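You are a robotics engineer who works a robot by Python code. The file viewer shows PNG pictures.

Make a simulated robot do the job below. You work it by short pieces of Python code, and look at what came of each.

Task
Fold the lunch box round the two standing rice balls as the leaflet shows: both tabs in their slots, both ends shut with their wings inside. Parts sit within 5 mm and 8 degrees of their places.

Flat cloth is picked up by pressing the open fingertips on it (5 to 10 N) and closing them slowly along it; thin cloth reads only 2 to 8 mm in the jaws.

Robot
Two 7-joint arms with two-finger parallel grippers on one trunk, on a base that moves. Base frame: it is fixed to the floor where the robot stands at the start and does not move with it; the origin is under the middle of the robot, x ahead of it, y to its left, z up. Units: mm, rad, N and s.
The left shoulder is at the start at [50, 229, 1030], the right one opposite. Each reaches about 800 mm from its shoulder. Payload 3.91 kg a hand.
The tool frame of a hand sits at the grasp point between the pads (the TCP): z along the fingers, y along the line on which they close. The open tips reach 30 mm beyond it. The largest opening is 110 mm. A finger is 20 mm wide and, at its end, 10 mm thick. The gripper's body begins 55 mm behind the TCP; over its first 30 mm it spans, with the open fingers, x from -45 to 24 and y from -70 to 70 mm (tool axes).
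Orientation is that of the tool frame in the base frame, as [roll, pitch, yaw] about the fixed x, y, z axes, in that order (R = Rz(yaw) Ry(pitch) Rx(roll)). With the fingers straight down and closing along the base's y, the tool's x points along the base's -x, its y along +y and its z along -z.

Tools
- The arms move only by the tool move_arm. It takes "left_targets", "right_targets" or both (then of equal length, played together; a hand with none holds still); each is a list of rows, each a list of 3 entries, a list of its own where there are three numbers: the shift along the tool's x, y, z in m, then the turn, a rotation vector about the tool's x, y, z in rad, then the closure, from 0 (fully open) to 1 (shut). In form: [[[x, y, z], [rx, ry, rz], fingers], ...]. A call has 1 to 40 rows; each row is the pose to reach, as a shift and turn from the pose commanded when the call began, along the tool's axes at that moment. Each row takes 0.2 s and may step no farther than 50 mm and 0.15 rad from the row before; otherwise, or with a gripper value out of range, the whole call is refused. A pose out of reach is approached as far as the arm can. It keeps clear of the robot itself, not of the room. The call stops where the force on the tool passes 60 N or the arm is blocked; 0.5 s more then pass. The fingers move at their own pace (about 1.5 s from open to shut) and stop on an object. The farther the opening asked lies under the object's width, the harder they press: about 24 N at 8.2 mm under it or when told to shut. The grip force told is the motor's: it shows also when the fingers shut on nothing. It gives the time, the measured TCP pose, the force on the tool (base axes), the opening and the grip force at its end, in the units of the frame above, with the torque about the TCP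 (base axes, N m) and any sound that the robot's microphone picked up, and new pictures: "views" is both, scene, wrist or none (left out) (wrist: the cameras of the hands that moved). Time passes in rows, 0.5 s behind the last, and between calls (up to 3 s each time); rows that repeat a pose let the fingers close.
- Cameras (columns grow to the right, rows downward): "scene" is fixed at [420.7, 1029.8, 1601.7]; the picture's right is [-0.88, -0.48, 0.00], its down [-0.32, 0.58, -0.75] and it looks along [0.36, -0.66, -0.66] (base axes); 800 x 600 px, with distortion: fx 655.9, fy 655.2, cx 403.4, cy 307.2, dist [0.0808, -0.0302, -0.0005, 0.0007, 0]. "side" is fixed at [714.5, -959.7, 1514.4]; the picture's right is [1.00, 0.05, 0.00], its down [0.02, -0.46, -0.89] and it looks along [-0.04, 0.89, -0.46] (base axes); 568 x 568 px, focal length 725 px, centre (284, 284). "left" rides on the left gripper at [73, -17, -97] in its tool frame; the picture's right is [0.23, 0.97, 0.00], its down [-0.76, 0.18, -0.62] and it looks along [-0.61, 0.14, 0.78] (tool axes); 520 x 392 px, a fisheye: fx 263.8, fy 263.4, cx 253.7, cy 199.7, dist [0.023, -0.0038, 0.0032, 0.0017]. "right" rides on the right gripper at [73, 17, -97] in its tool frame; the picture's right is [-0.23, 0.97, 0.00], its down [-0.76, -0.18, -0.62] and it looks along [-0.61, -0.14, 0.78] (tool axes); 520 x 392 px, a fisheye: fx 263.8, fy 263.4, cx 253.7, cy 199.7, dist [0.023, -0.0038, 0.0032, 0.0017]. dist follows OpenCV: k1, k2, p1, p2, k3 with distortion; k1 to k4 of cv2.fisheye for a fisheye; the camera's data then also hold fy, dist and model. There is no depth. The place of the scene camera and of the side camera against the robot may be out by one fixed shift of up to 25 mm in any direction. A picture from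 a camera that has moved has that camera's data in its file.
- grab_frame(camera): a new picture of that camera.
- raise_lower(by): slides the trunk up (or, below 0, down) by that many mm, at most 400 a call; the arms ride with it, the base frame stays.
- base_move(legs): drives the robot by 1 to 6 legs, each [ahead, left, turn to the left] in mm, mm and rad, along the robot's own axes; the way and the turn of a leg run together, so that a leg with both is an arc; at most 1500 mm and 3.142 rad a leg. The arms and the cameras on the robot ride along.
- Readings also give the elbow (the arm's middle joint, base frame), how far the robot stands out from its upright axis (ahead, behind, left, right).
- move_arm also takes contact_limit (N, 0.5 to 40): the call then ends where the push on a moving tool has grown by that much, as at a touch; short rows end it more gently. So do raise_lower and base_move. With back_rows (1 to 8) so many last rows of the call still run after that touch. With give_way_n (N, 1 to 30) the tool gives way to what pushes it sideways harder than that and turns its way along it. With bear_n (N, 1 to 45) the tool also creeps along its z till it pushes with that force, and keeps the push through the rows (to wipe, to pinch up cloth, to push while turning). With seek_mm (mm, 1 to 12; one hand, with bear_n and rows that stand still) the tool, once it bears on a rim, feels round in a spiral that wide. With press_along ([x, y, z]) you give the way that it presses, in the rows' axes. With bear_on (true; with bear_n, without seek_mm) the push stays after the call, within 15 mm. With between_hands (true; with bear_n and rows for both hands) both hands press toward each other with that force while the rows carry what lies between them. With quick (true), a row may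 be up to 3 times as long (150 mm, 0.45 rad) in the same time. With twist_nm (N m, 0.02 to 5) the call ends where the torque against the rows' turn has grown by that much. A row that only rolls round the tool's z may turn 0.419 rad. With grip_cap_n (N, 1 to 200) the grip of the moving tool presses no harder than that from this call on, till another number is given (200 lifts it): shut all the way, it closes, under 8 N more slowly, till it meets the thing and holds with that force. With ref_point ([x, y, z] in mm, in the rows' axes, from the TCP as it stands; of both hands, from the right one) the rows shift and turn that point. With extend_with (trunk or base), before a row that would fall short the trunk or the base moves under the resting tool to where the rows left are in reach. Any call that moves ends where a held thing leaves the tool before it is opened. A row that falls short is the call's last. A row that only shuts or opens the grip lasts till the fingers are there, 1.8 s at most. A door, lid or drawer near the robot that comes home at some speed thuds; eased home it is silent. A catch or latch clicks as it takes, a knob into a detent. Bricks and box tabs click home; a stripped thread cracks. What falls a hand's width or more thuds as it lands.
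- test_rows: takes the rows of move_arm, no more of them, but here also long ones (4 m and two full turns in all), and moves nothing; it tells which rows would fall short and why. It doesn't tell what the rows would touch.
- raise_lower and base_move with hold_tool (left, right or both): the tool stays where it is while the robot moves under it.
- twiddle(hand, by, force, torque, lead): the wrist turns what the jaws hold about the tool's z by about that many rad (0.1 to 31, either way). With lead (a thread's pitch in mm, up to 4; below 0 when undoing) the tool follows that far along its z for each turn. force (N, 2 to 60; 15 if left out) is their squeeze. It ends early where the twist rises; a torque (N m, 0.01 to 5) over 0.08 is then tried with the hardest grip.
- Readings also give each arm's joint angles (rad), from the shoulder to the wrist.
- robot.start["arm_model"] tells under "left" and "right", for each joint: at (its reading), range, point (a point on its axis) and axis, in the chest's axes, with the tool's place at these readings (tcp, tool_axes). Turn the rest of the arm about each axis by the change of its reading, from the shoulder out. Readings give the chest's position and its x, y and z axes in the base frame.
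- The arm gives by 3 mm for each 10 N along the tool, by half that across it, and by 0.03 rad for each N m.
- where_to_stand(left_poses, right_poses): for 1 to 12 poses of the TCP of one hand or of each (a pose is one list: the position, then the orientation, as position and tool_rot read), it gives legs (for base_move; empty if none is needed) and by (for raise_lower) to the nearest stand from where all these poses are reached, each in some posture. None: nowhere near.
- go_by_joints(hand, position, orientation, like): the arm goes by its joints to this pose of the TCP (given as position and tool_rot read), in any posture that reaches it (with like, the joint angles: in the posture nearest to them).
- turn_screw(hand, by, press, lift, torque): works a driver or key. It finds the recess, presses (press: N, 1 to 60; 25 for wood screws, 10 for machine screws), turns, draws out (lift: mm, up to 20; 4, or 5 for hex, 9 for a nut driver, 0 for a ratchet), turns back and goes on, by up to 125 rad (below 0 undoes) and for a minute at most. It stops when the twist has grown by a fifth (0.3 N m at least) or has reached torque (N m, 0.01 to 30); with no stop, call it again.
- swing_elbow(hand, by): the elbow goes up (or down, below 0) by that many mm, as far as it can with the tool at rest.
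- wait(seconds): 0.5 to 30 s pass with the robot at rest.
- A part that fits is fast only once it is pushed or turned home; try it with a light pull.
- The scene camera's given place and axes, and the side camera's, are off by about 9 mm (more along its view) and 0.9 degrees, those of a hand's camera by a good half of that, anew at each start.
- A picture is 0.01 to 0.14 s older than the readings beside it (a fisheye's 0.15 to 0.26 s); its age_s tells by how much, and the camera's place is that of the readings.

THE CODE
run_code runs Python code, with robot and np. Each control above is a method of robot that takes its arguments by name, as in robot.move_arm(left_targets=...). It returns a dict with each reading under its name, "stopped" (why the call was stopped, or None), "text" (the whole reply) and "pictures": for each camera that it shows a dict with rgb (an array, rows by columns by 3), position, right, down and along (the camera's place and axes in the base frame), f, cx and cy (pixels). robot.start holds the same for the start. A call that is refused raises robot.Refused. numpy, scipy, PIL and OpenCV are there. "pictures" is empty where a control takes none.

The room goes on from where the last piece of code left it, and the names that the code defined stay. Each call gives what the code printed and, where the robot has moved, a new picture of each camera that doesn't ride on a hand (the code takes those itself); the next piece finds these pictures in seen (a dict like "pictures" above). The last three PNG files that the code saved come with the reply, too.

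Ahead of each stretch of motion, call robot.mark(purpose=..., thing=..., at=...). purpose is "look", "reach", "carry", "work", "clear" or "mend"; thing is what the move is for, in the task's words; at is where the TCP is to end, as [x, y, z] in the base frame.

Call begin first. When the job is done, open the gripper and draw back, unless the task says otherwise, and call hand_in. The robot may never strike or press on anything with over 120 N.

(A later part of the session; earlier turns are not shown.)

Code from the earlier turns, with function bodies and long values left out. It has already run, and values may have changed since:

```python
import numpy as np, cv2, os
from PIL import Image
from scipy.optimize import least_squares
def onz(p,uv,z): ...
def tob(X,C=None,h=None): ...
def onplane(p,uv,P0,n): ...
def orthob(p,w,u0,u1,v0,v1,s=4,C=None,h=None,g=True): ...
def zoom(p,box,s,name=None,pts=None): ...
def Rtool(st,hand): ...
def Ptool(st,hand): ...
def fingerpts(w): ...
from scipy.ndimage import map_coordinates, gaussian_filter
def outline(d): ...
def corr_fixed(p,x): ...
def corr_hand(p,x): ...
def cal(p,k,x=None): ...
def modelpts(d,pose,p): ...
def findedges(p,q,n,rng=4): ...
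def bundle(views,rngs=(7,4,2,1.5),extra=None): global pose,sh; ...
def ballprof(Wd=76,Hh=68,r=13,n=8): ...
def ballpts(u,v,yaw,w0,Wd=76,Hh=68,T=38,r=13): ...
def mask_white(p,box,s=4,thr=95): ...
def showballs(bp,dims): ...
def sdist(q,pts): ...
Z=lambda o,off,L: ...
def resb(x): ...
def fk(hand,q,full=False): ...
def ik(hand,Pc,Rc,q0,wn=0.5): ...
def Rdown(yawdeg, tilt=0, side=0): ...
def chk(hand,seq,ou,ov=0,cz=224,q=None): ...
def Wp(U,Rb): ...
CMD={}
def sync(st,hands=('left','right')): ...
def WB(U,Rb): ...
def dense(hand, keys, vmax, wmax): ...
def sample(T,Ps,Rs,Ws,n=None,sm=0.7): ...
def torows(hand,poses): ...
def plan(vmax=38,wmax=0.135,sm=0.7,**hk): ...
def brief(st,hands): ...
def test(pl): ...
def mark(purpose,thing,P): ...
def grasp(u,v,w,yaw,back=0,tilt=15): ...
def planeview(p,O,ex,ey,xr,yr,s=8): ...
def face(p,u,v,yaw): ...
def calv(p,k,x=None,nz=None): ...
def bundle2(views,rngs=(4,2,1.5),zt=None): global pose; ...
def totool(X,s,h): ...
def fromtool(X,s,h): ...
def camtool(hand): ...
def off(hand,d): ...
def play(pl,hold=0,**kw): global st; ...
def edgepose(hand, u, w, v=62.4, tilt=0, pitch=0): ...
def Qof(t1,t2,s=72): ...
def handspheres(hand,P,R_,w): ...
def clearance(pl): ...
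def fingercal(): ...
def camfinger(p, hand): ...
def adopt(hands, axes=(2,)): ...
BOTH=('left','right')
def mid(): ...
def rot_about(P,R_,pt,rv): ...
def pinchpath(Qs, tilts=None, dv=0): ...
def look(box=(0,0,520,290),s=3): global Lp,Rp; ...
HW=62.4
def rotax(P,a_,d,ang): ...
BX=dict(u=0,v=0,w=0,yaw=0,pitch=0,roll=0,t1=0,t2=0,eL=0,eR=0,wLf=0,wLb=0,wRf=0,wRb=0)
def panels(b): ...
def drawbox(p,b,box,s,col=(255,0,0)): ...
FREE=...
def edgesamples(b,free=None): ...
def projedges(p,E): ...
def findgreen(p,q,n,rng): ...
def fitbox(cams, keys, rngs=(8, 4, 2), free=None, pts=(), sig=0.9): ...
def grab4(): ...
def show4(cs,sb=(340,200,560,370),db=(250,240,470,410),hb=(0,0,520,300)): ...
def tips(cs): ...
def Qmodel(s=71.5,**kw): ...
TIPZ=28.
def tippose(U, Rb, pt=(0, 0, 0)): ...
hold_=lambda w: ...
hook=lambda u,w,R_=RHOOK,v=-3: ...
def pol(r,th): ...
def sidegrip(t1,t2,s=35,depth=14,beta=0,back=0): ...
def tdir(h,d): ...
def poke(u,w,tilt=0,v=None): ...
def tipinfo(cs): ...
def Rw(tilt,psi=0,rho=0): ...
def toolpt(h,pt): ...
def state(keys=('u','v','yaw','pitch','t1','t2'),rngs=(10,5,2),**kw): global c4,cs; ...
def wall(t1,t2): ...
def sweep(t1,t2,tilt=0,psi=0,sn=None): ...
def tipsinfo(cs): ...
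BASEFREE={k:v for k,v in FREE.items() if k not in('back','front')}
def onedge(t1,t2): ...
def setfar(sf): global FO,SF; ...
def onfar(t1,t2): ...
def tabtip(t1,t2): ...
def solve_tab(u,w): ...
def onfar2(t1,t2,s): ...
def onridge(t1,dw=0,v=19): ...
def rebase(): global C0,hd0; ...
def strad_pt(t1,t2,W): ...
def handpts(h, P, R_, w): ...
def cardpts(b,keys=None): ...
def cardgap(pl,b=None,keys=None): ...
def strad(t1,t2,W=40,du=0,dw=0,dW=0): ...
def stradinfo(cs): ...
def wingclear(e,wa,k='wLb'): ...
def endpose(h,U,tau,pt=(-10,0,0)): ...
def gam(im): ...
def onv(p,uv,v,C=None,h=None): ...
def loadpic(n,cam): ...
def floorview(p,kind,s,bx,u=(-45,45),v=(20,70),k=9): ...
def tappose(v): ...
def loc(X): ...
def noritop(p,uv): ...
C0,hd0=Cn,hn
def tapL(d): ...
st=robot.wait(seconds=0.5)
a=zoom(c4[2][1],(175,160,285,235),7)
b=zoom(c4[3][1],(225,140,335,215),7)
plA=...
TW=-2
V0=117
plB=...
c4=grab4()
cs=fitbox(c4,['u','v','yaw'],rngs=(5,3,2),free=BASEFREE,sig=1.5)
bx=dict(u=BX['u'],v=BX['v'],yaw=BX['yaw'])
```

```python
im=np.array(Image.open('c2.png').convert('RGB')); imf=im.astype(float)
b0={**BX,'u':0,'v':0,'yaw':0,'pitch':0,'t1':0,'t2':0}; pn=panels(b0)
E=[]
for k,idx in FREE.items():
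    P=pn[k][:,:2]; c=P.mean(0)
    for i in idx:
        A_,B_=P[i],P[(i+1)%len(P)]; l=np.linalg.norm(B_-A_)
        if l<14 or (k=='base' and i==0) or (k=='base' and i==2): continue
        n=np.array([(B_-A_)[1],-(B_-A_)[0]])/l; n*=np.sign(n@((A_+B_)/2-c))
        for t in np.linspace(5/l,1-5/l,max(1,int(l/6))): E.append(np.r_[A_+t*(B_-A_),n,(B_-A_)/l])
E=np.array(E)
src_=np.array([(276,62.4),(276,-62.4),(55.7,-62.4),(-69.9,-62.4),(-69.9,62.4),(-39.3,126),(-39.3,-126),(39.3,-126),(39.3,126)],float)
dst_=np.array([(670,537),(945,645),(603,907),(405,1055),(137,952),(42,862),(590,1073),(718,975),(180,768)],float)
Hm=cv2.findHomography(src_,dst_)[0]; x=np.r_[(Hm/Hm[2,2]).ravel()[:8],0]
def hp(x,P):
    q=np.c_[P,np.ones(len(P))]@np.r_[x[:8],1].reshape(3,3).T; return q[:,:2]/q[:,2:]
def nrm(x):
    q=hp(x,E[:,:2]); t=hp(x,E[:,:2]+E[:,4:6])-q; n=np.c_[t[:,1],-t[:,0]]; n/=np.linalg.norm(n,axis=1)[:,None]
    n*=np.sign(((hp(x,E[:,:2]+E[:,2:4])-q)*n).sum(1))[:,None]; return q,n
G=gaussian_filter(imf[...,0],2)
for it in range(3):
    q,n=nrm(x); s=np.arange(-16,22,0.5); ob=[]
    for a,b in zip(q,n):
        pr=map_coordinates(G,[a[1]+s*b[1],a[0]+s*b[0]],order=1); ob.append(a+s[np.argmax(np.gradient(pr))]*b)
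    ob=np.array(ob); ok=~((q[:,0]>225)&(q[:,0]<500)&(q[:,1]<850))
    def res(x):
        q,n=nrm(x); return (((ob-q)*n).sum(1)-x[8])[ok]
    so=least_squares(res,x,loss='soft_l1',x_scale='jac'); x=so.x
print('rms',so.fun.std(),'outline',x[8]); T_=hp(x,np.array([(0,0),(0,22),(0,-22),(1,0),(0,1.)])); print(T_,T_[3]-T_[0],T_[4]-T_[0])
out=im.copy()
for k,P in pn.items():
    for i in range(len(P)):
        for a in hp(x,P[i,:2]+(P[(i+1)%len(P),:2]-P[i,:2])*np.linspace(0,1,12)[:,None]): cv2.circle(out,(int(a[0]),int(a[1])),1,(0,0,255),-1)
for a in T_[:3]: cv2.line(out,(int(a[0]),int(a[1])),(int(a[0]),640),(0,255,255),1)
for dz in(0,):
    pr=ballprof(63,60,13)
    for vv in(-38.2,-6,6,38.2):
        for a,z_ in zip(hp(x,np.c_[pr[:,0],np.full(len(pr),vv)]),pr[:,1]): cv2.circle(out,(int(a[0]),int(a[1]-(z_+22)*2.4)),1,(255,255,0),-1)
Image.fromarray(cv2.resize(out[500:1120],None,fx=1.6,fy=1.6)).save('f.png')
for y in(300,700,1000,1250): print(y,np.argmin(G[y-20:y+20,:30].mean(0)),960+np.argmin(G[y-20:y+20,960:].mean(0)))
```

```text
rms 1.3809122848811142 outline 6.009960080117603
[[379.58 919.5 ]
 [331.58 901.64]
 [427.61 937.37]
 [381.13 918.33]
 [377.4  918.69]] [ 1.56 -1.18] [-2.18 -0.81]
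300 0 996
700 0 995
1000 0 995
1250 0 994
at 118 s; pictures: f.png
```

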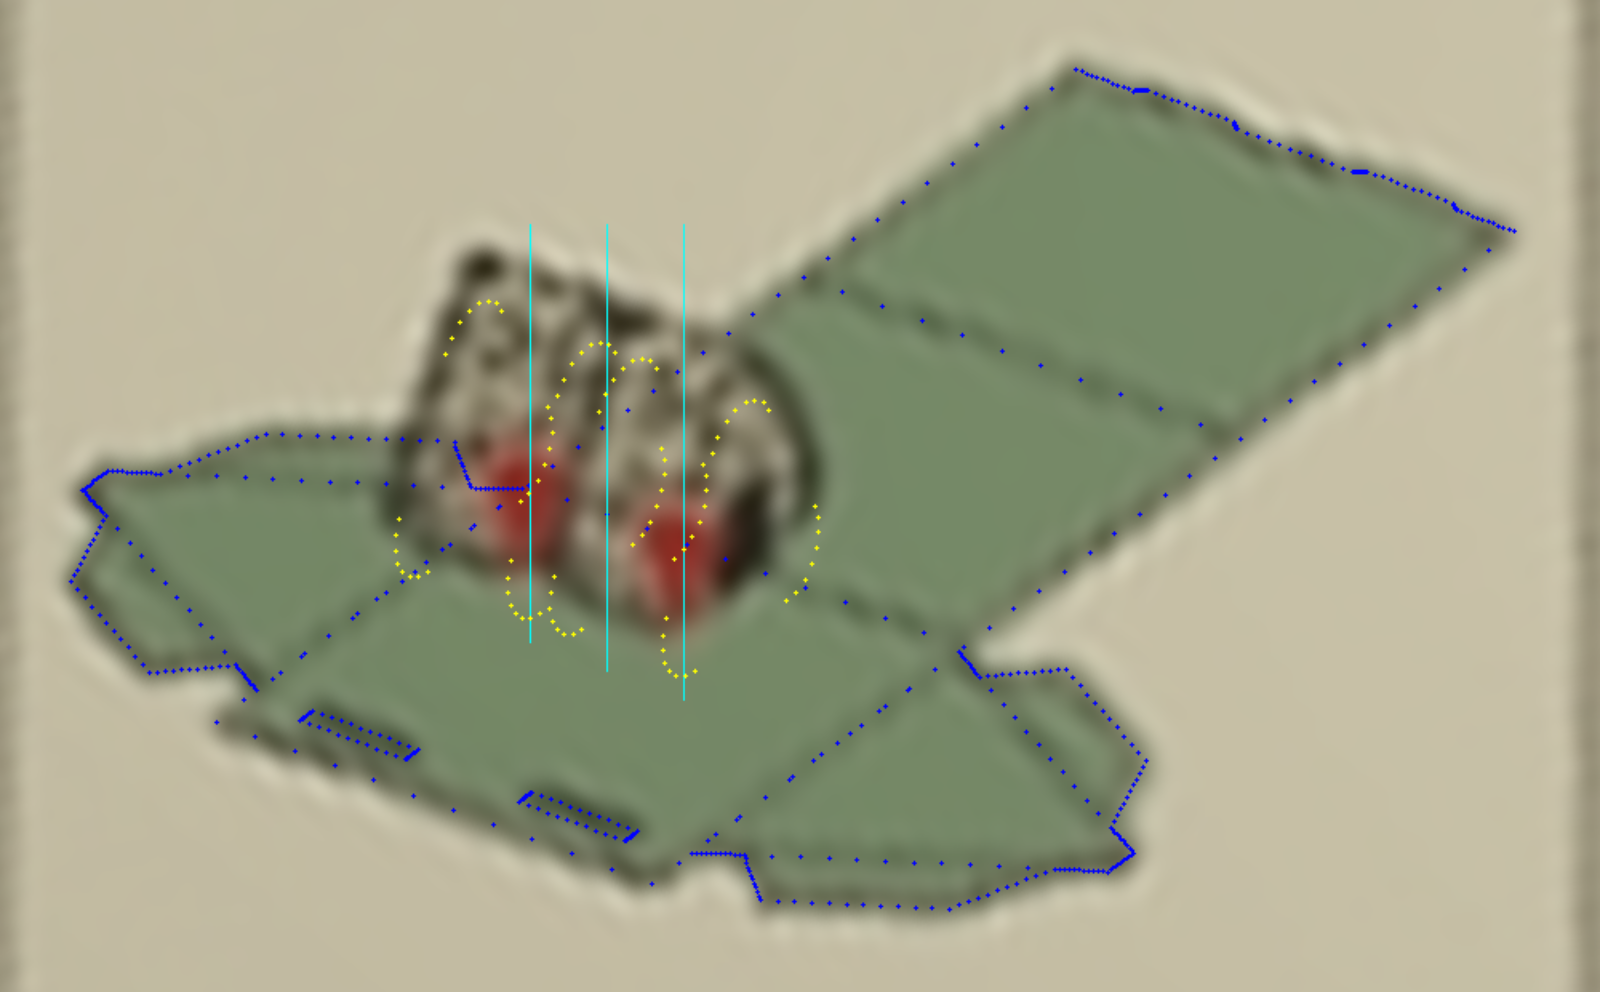

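```python
rebase()
def tapR(d,tau=15,w=20,W=79): return (*endpose('right',(0,HW+d,w),tau),W)
rows=[tapR(52,1,13,94),tapR(45,5,16,87),tapR(34,10,19,80),tapR(21,14),tapR(7),tapR(-7),tapR(-10)]
plA={'right':rows}; test(plA); cardgap(plA)
mark('mend','rice balls (centre them)',rows[-1][0])
play(plA,hold=1)
BX.update(v=10); c4=grab4(); cs=fitbox(c4,['u','v','yaw'],rngs=(8,4,2),free=BASEFREE,sig=1.5)
bx=dict(u=BX['u'],v=BX['v'],yaw=BX['yaw'])
Image.fromarray(np.vstack([np.hstack([floorview(c4[2][1],'left',1,bx),floorview(c4[3][1],'right',-1,bx)]),gam(np.hstack([zoom(c4[2][1],(170,205,260,280),9),zoom(c4[3][1],(235,160,325,235),9)]))])).save('g.png')
```

```text
C0 [690.59 162.47 802.41] hd -17.001013524346135
7 rows: every row is in reach
right card gap [11. 13. 14. 14.  8.  1.  1.]
t=120.1 stopped=None
 right: box [  1.76 -70.02  43.09] err [ 1.76 -0.71 -1.37] rot [-0.26  0.27  0.03] F [-0.95  0.02 -0.7 ] w 79.2 g 0.1 q [ 1.86  0.64 -1.94  1.85 -1.28  1.09  2.69]
 # right joints allow a turn about the tool's z of: [0.349, -5.76]
[57, 74, 53, 67] rms 0.39 {'u': (-0.5, 0.2), 'v': (9.5, 0.3), 'yaw': (0.3, 0.1)} [ 2.59 -0.92 -1.   -2.25 -0.49  0.48]
[53] rms 0.24 {} [ 2.62 -0.94 -1.  ]
   face at 39.2
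[67] rms 0.29 {} [-2.28 -0.51  0.48]
   face at 35.6
at 120 s; pictures: scene, side, g.png
```

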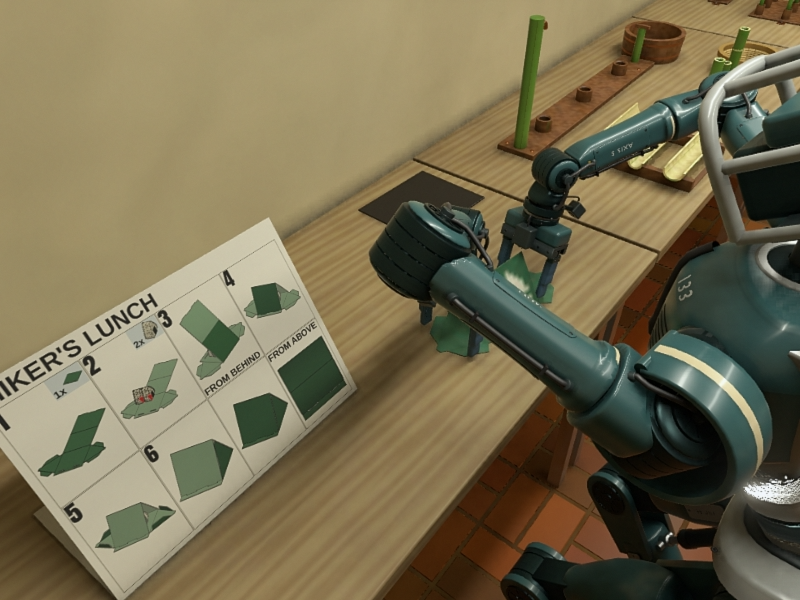

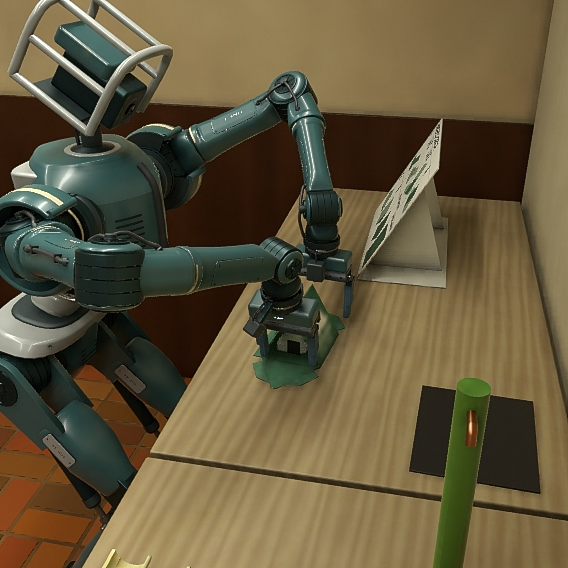

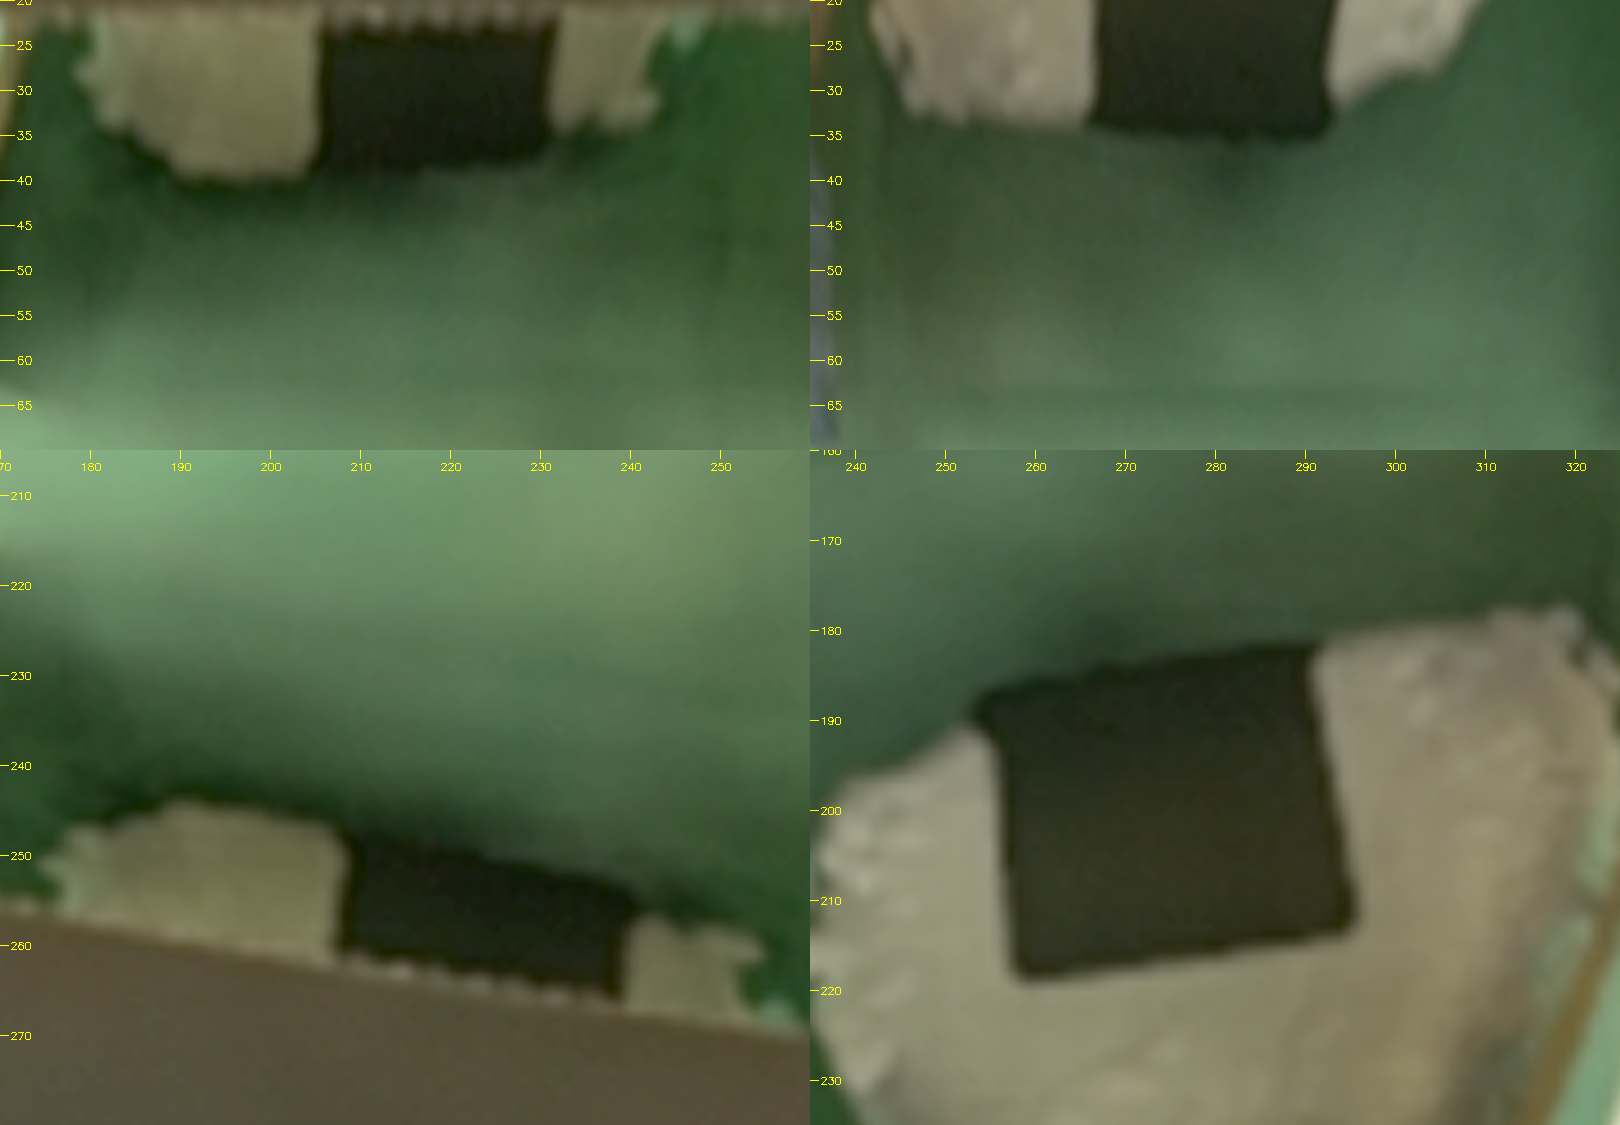

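```python
for i,h in((2,'left'),(3,'right')):
    Pt,Rt=camfinger(cs[i],h); print(h,'cam',loc(tob(Pt+Rt@[-10,0,30])),'read',loc(tob(fromtool([-10,0,TIPZ],st,h))),'cmd',loc(toolpt(h,(-10,0,0))))
rebase()
CMD['left']=(off('left',[0.3,0.3,0]),CMD['left'][1]); CMD['right']=(off('right',[1.0,-0.6,-0.3]),CMD['right'][1])
plB=plan(right=[(*endpose('right',(0,100,18),5),96),(*endpose('right',(0,V0,9),TW),98),(*endpose('right',(0,V0,-1.3),TW),98,0.2)],
         left=[(*endpose('left',(0,V0,9),TW),98,0.15),(*endpose('left',(0,V0,-1.3),TW),98,0.2)])
test(plB); cardgap(plB)
mark('reach','wings of both ends',plB['right'][-1][0])
play(plB,hold=2,grip_cap_n=200)
c4=grab4(); cs=fitbox(c4,['u','v','yaw'],rngs=(4,2),free=BASEFREE,sig=1.5); show4(cs,hb=(90,100,430,290))
def tipsnow(cs):
    for i,h in((2,'left'),(3,'right')):
        Pt,Rt=camfinger(cs[i],h); print(h,'cam',loc(tob(Pt+Rt@[-10,0,30])),'read',loc(tob(fromtool([-10,0,TIPZ],st,h))),'cmd',loc(toolpt(h,(-10,0,0))))
tipsnow(cs)
```

```text
left cam [  2.42 109.17  10.91] read [  1.08 107.83  10.35] cmd [  1.65 107.87  11.  ]
right cam [  1.7  -61.43  18.77] read [  1.8  -62.73  18.55] cmd [  0.17 -61.89  20.  ]
C0 [692.85 171.7  802.41] hd -16.660276891106783
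7 rows: every row is in reach
right card gap [ 4. 11. 13.  8.  4.  4.  4.]
left card gap [10.  9.  9.  6.  4.  4.  4.]
t=122.0 stopped=None
 right: box [  -0.36 -126.3    27.59] err [-0.36 -0.29  0.56] rot [-0.04  0.29  0.14] F [-1.29 -0.91  3.5 ] w 97.7 g 0.1 q [ 1.92  0.59 -2.05  1.85 -1.38  1.27  2.74]
 left: box [ -1.17 128.25  28.09] err [-1.17  2.23  1.06] rot [ 0.04 -0.05 -0.11] F [ 1.03 -0.32  3.9 ] w 97.3 g 0.0 q [ 2.11  0.38 -2.31  1.81 -1.15  1.04  2.68]
 # left_mean force: [0.74, -0.01, 2.61]
 # right_mean force: [-1.47, -1.01, 2.66]
 # left joints allow a turn about the tool's z of: [5.76, -0.349]
 # right joints allow a turn about the tool's z of: [0.349, -5.76]
[59, 58, 54, 55] rms 0.4 {'u': (0.2, 0.2), 'v': (0.1, 0.3), 'yaw': (0.1, 0.1)} [ 2.02 -0.73 -0.26 -1.52 -0.52  0.84]
left cam [  0.37 118.13  -0.36] read [ -1.07 119.14  -0.24] cmd [  0.1  116.93  -1.3 ]
right cam [  -0.07 -117.     -1.  ] read [  -0.79 -117.5    -0.79] cmd [  -0.44 -117.07   -1.3 ]
at 122 s; pictures: scene, side, f.png, h.png
```

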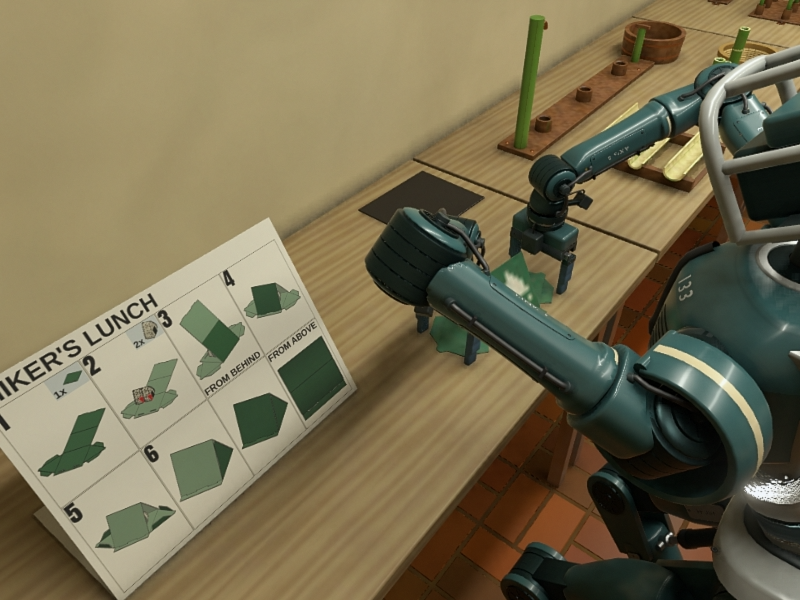

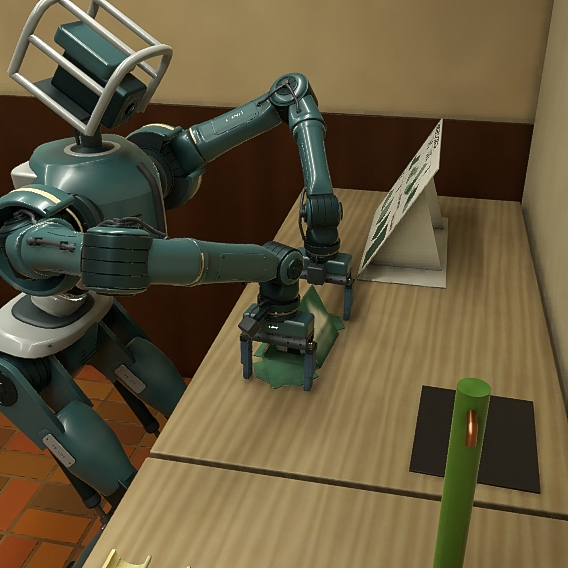

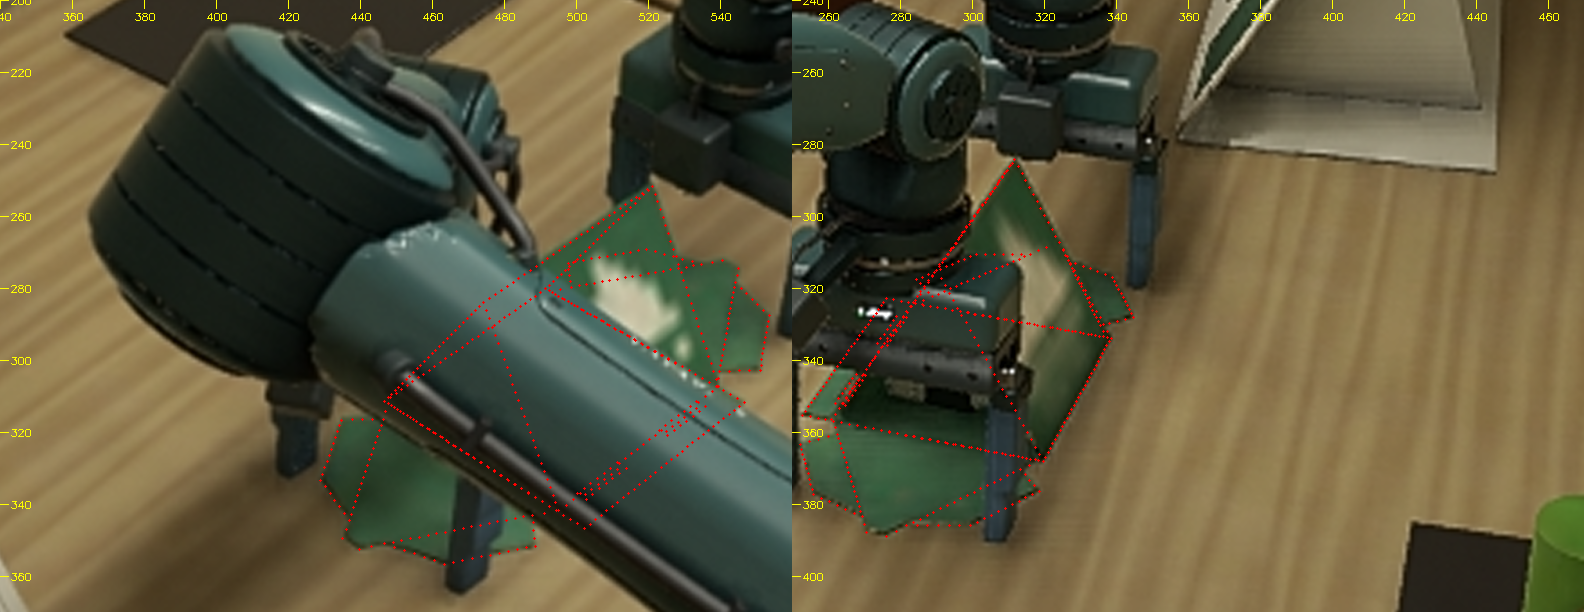

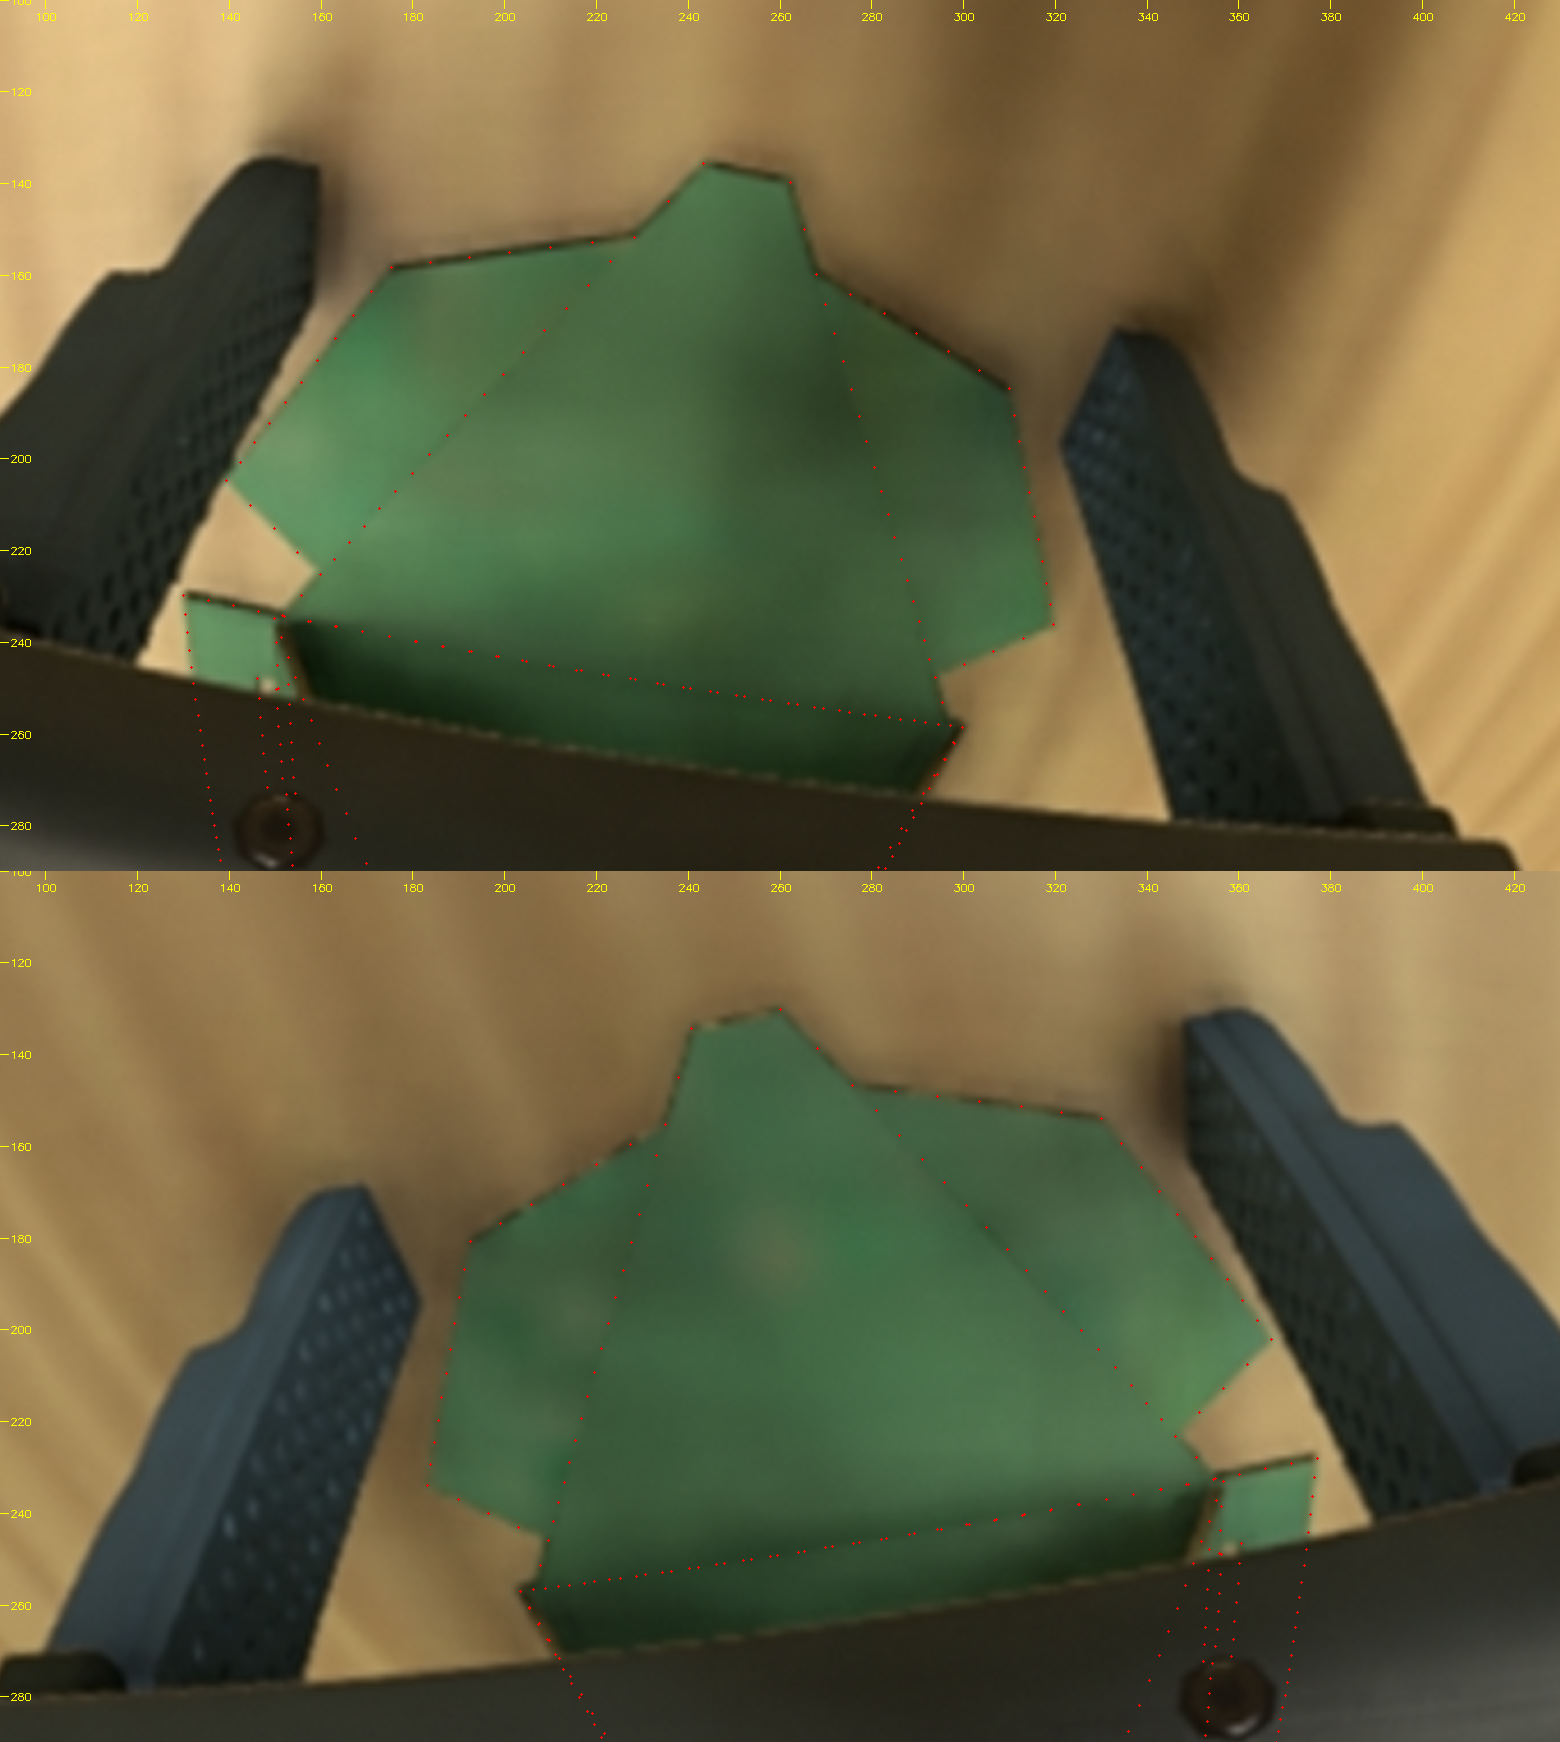

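```python
BX.update(u=0.,v=0.,yaw=0.)
CMD['left']=(off('left',[-0.3,1.2,0]),CMD['left'][1])
def both(rows): return {h:[(*endpose(h,(0,v,w),t),W) for v,w,t,W in rows] for h in BOTH}
plA=both([(V0,-2.2,TW,80)]*5)
mark('work','wings (fold up)',endpose('right',(0,114.5,12),TW)[0])
play(plA,grip_cap_n=12)
ok=all(83<st[h+'_width']<91 and st[h+'_grip_force']>7 for h in BOTH)
if ok:
    plB=both([(V0,0,TW,80),(V0,2.5,TW,80),(116.7,5,TW,80),(116.2,7.5,TW,76),(115.5,10,TW,76),(114.7,12,TW,72)])
    play(plB,hold=1,grip_cap_n=12)
    BX.update(wLf=38,wLb=38,wRf=38,wRb=38)
c4=grab4(); show4([p for k,p in c4],hb=(90,100,430,290))
```

```text
t=123.1 stopped=None
 left: box [ -0.92 127.07  28.29] err [-0.92  1.05  2.16] rot [0.09 0.06 0.06] F [-3.05  3.57  8.2 ] w 87.3 g 11.8 q [ 2.11  0.37 -2.31  1.81 -1.15  1.04  2.68]
 right: box [  -0.64 -126.39   27.59] err [-0.64 -0.37  1.46] rot [0.03 0.06 0.2 ] F [ 0.91 -1.29  4.3 ] w 87.4 g 11.1 q [ 1.92  0.59 -2.05  1.85 -1.38  1.27  2.74]
 # left_mean force: [-0.98, 3.58, 7.8]
 # right_mean force: [0.1, -0.86, 4.3]
 # left joints allow a turn about the tool's z of: [5.76, -0.349]
 # right joints allow a turn about the tool's z of: [0.349, -5.76]
t=125.4 stopped=stopped in row 7 (left hand): the held thing left the tool; the commanded pose is now the measured one
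 left: box [ -1.5  123.77  41.69] err [0. 0. 0.] rot [0. 0. 0.] F [ 0.47 -0.17 -0.1 ] w 80.8 g 0.2 q [ 2.13  0.37 -2.29  1.81 -1.13  1.07  2.69]
 right: box [  -1.09 -125.59   42.29] err [0. 0. 0.] rot [0. 0. 0.] F [-0.25  0.13  0.1 ] w 72.0 g 0.5 q [ 1.94  0.59 -2.03  1.85 -1.35  1.29  2.74]
 # left joints allow a turn about the tool's z of: [5.76, -0.524]
 # right joints allow a turn about the tool's z of: [0.349, -5.76]
 # stopped in row 7 (left hand): the held thing left the tool; the commanded pose is now the measured one
at 126 s; pictures: scene, side, f.png, h.png
```

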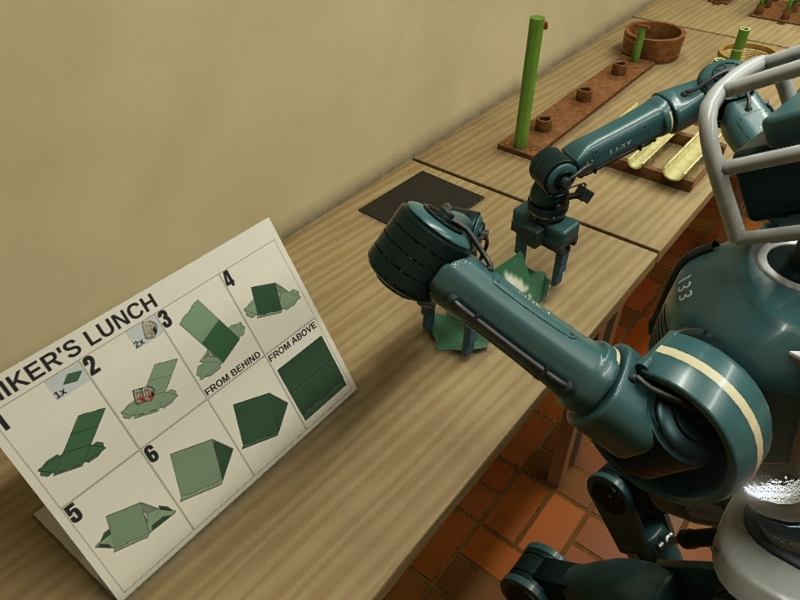

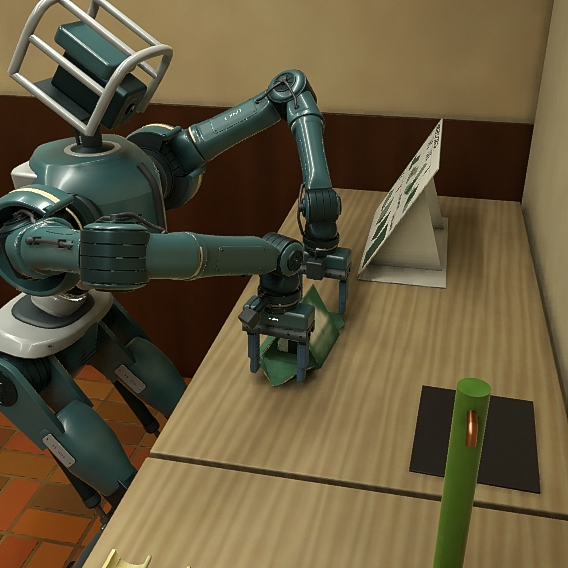

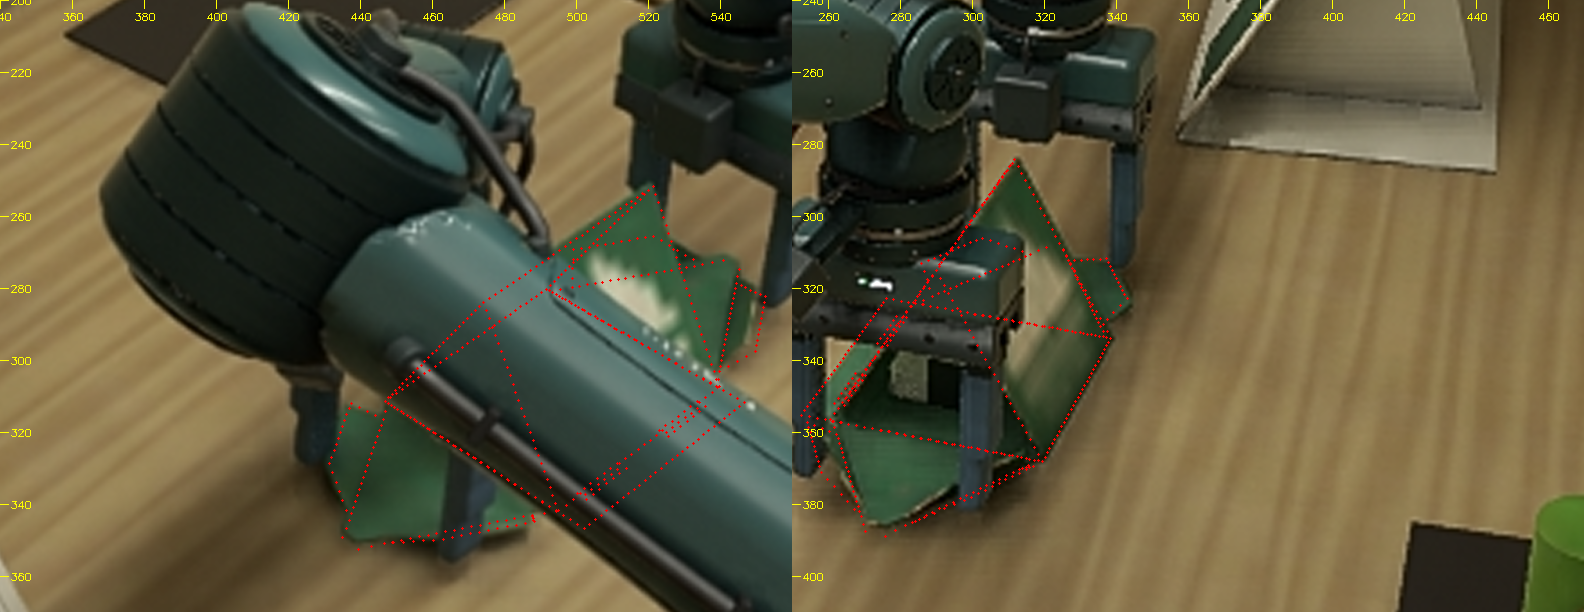

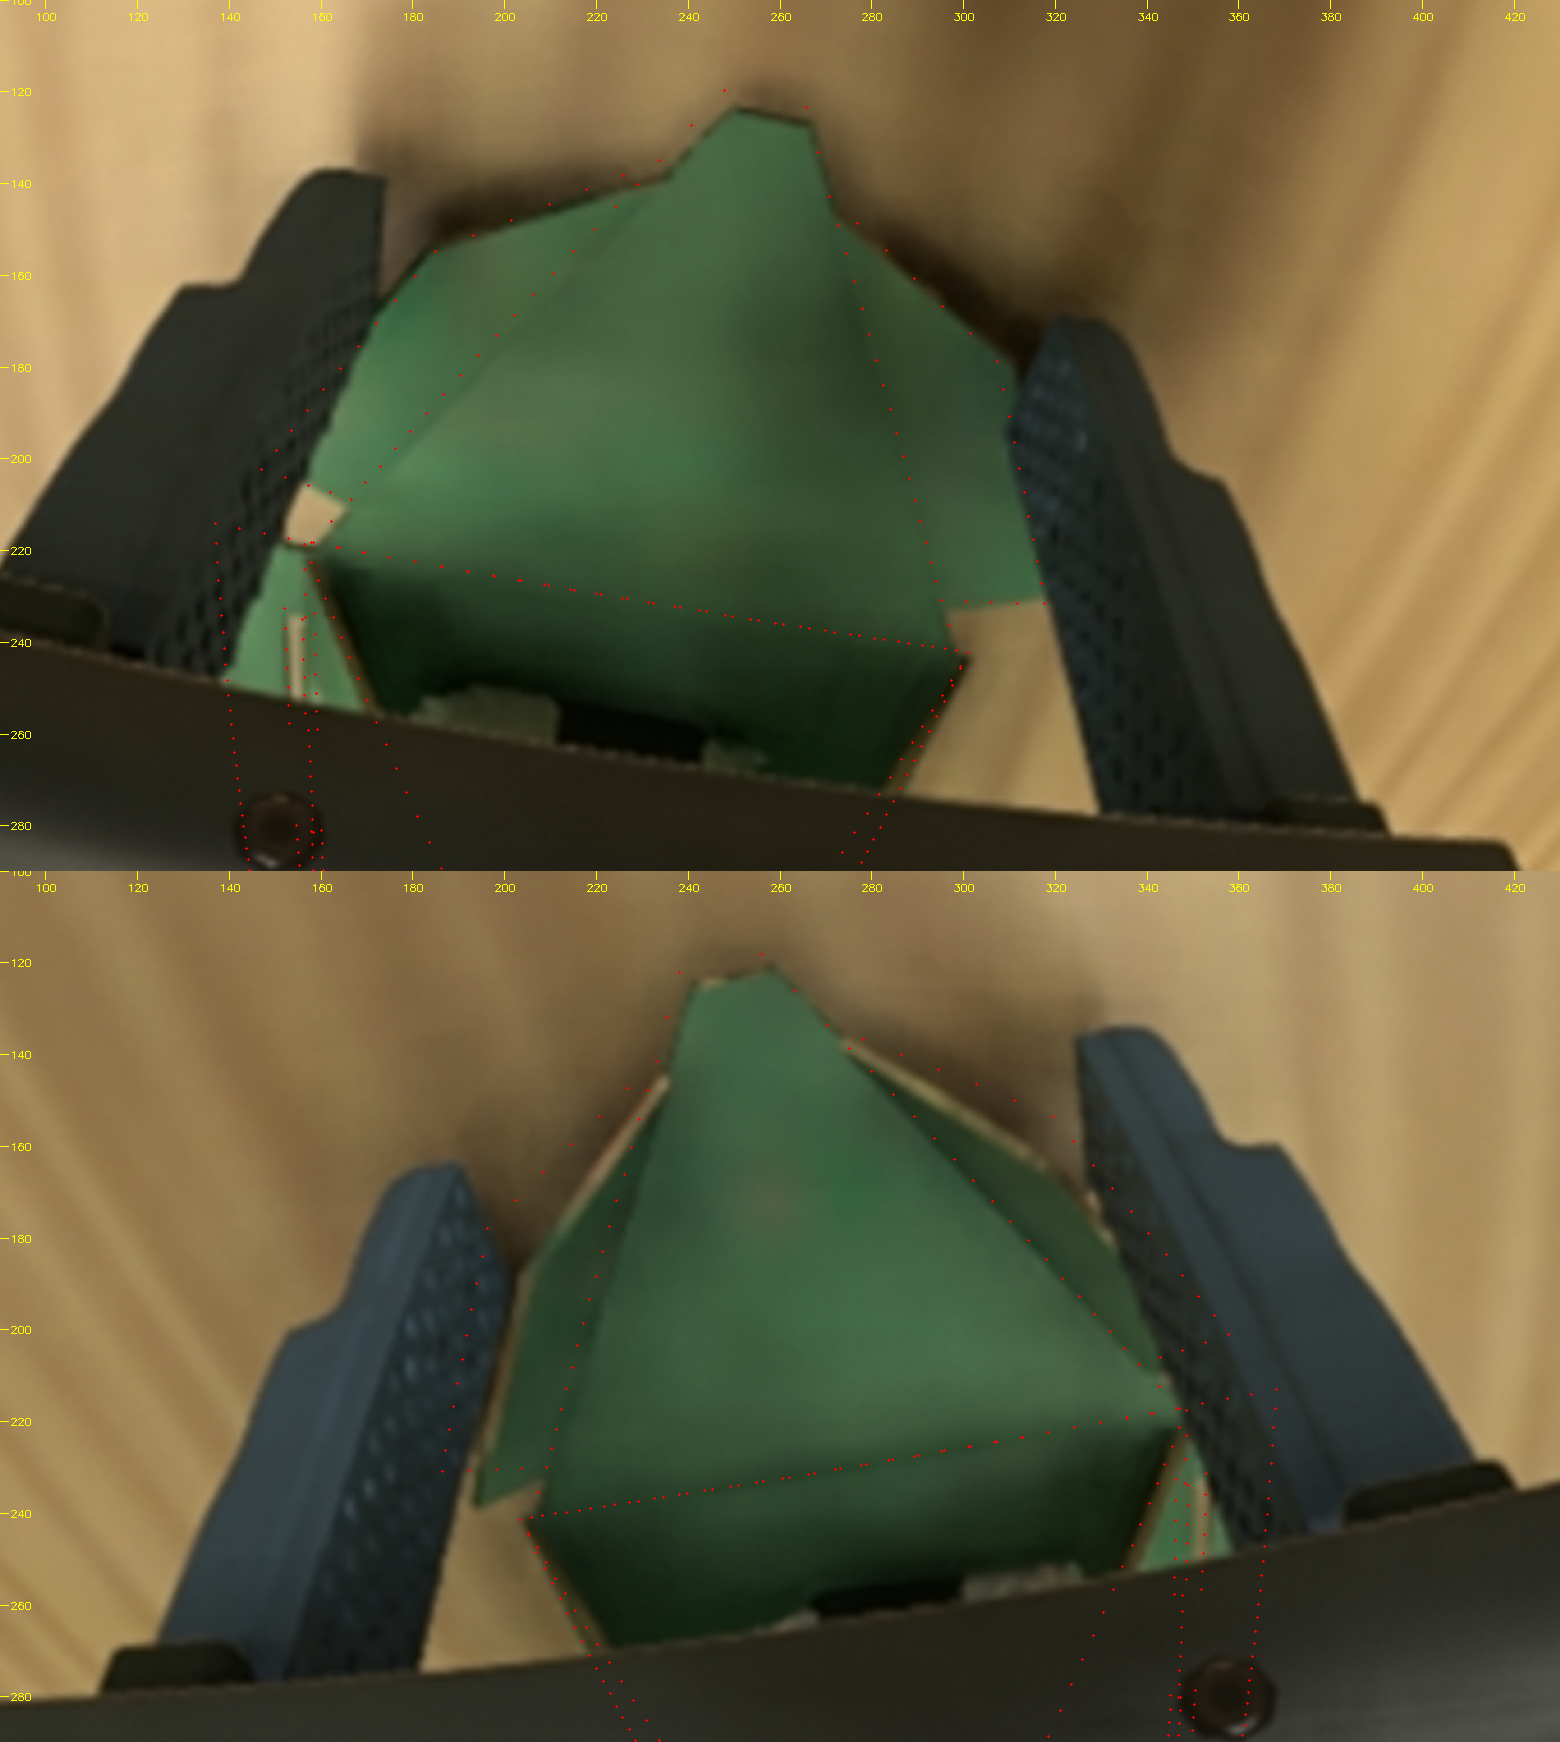

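```python
BX.update(wLf=25,wLb=25,wRf=60,wRb=60,eL=2,eR=4)
ENDFREE={k:v for k,v in BASEFREE.items()}
pts=[(2,'wLf',2,(184.5,154.5)),(2,'wLb',2,(310.5,178)),(2,'endL',3,(250,123.3)),(2,'endL',4,(266.5,126.8)),(2,'base',1,(301.3,243)),(2,'wLb',0,(296,233.5)),(2,'wLf',0,(166,211)),
     (3,'endR',3,(258,120.5)),(3,'endR',4,(241,124.5)),(3,'wRb',2,(203.5,186.5)),(3,'wRb',1,(193,239)),(3,'wRf',2,(319,164)),(3,'base',2,(204,241.3))]
cs=fitbox(c4,['u','v','yaw','eL','eR','wLf','wLb','wRf','wRb'],rngs=(1,2,2),free=BASEFREE,pts=pts,sig=1.5); show4(cs,hb=(90,100,430,290)); tipsnow(cs)
pn=panels(BX); print(pn['wLf'],pn['wLb'],pn['wRf'],pn['wRb'])
```

```text
[58, 48, 32, 23] rms 0.77 {'u': (1.5, 0.2), 'v': (-0.1, 0.3), 'yaw': (-0.2, 0.1), 'eL': (1.8, 0.3), 'eR': (3.5, 0.3), 'wLf': (29.5, 0.9), 'wLb': (27.3, 1.1), 'wRf': (55.1, 0.9), 'wRb': (55.1, 0.9)} [ 1.4  -0.55 -0.01 -2.52 -0.05  0.6 ]
left cam [ -1.73 114.59  12.79] read [ -3.4  115.16  13.27] cmd [ -3.4  115.16  13.27]
right cam [  -0.47 -115.33   13.31] read [  -2.14 -116.55   13.92] cmd [  -2.14 -116.55   13.92]
[[-45.37  72.85   1.07]
 [-57.23  86.03  11.1 ]
 [-35.07 124.42  12.32]
 [ -8.92 135.87   3.05]] [[ 49.03  72.46   1.07]
 [ 61.29  85.74  10.46]
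 [ 39.44 124.31  11.68]
 [ 13.08 135.78   3.05]] [[ -45.97  -72.73    1.38]
 [ -52.84  -82.25   18.03]
 [ -30.98 -120.75   20.4 ]
 [ -10.02 -135.96    5.21]] [[  48.43  -73.11    1.38]
 [  55.23  -82.69   18.02]
 [  33.06 -121.02   20.39]
 [  11.98 -136.05    5.21]]
at 126 s; pictures: f.png, h.png
```

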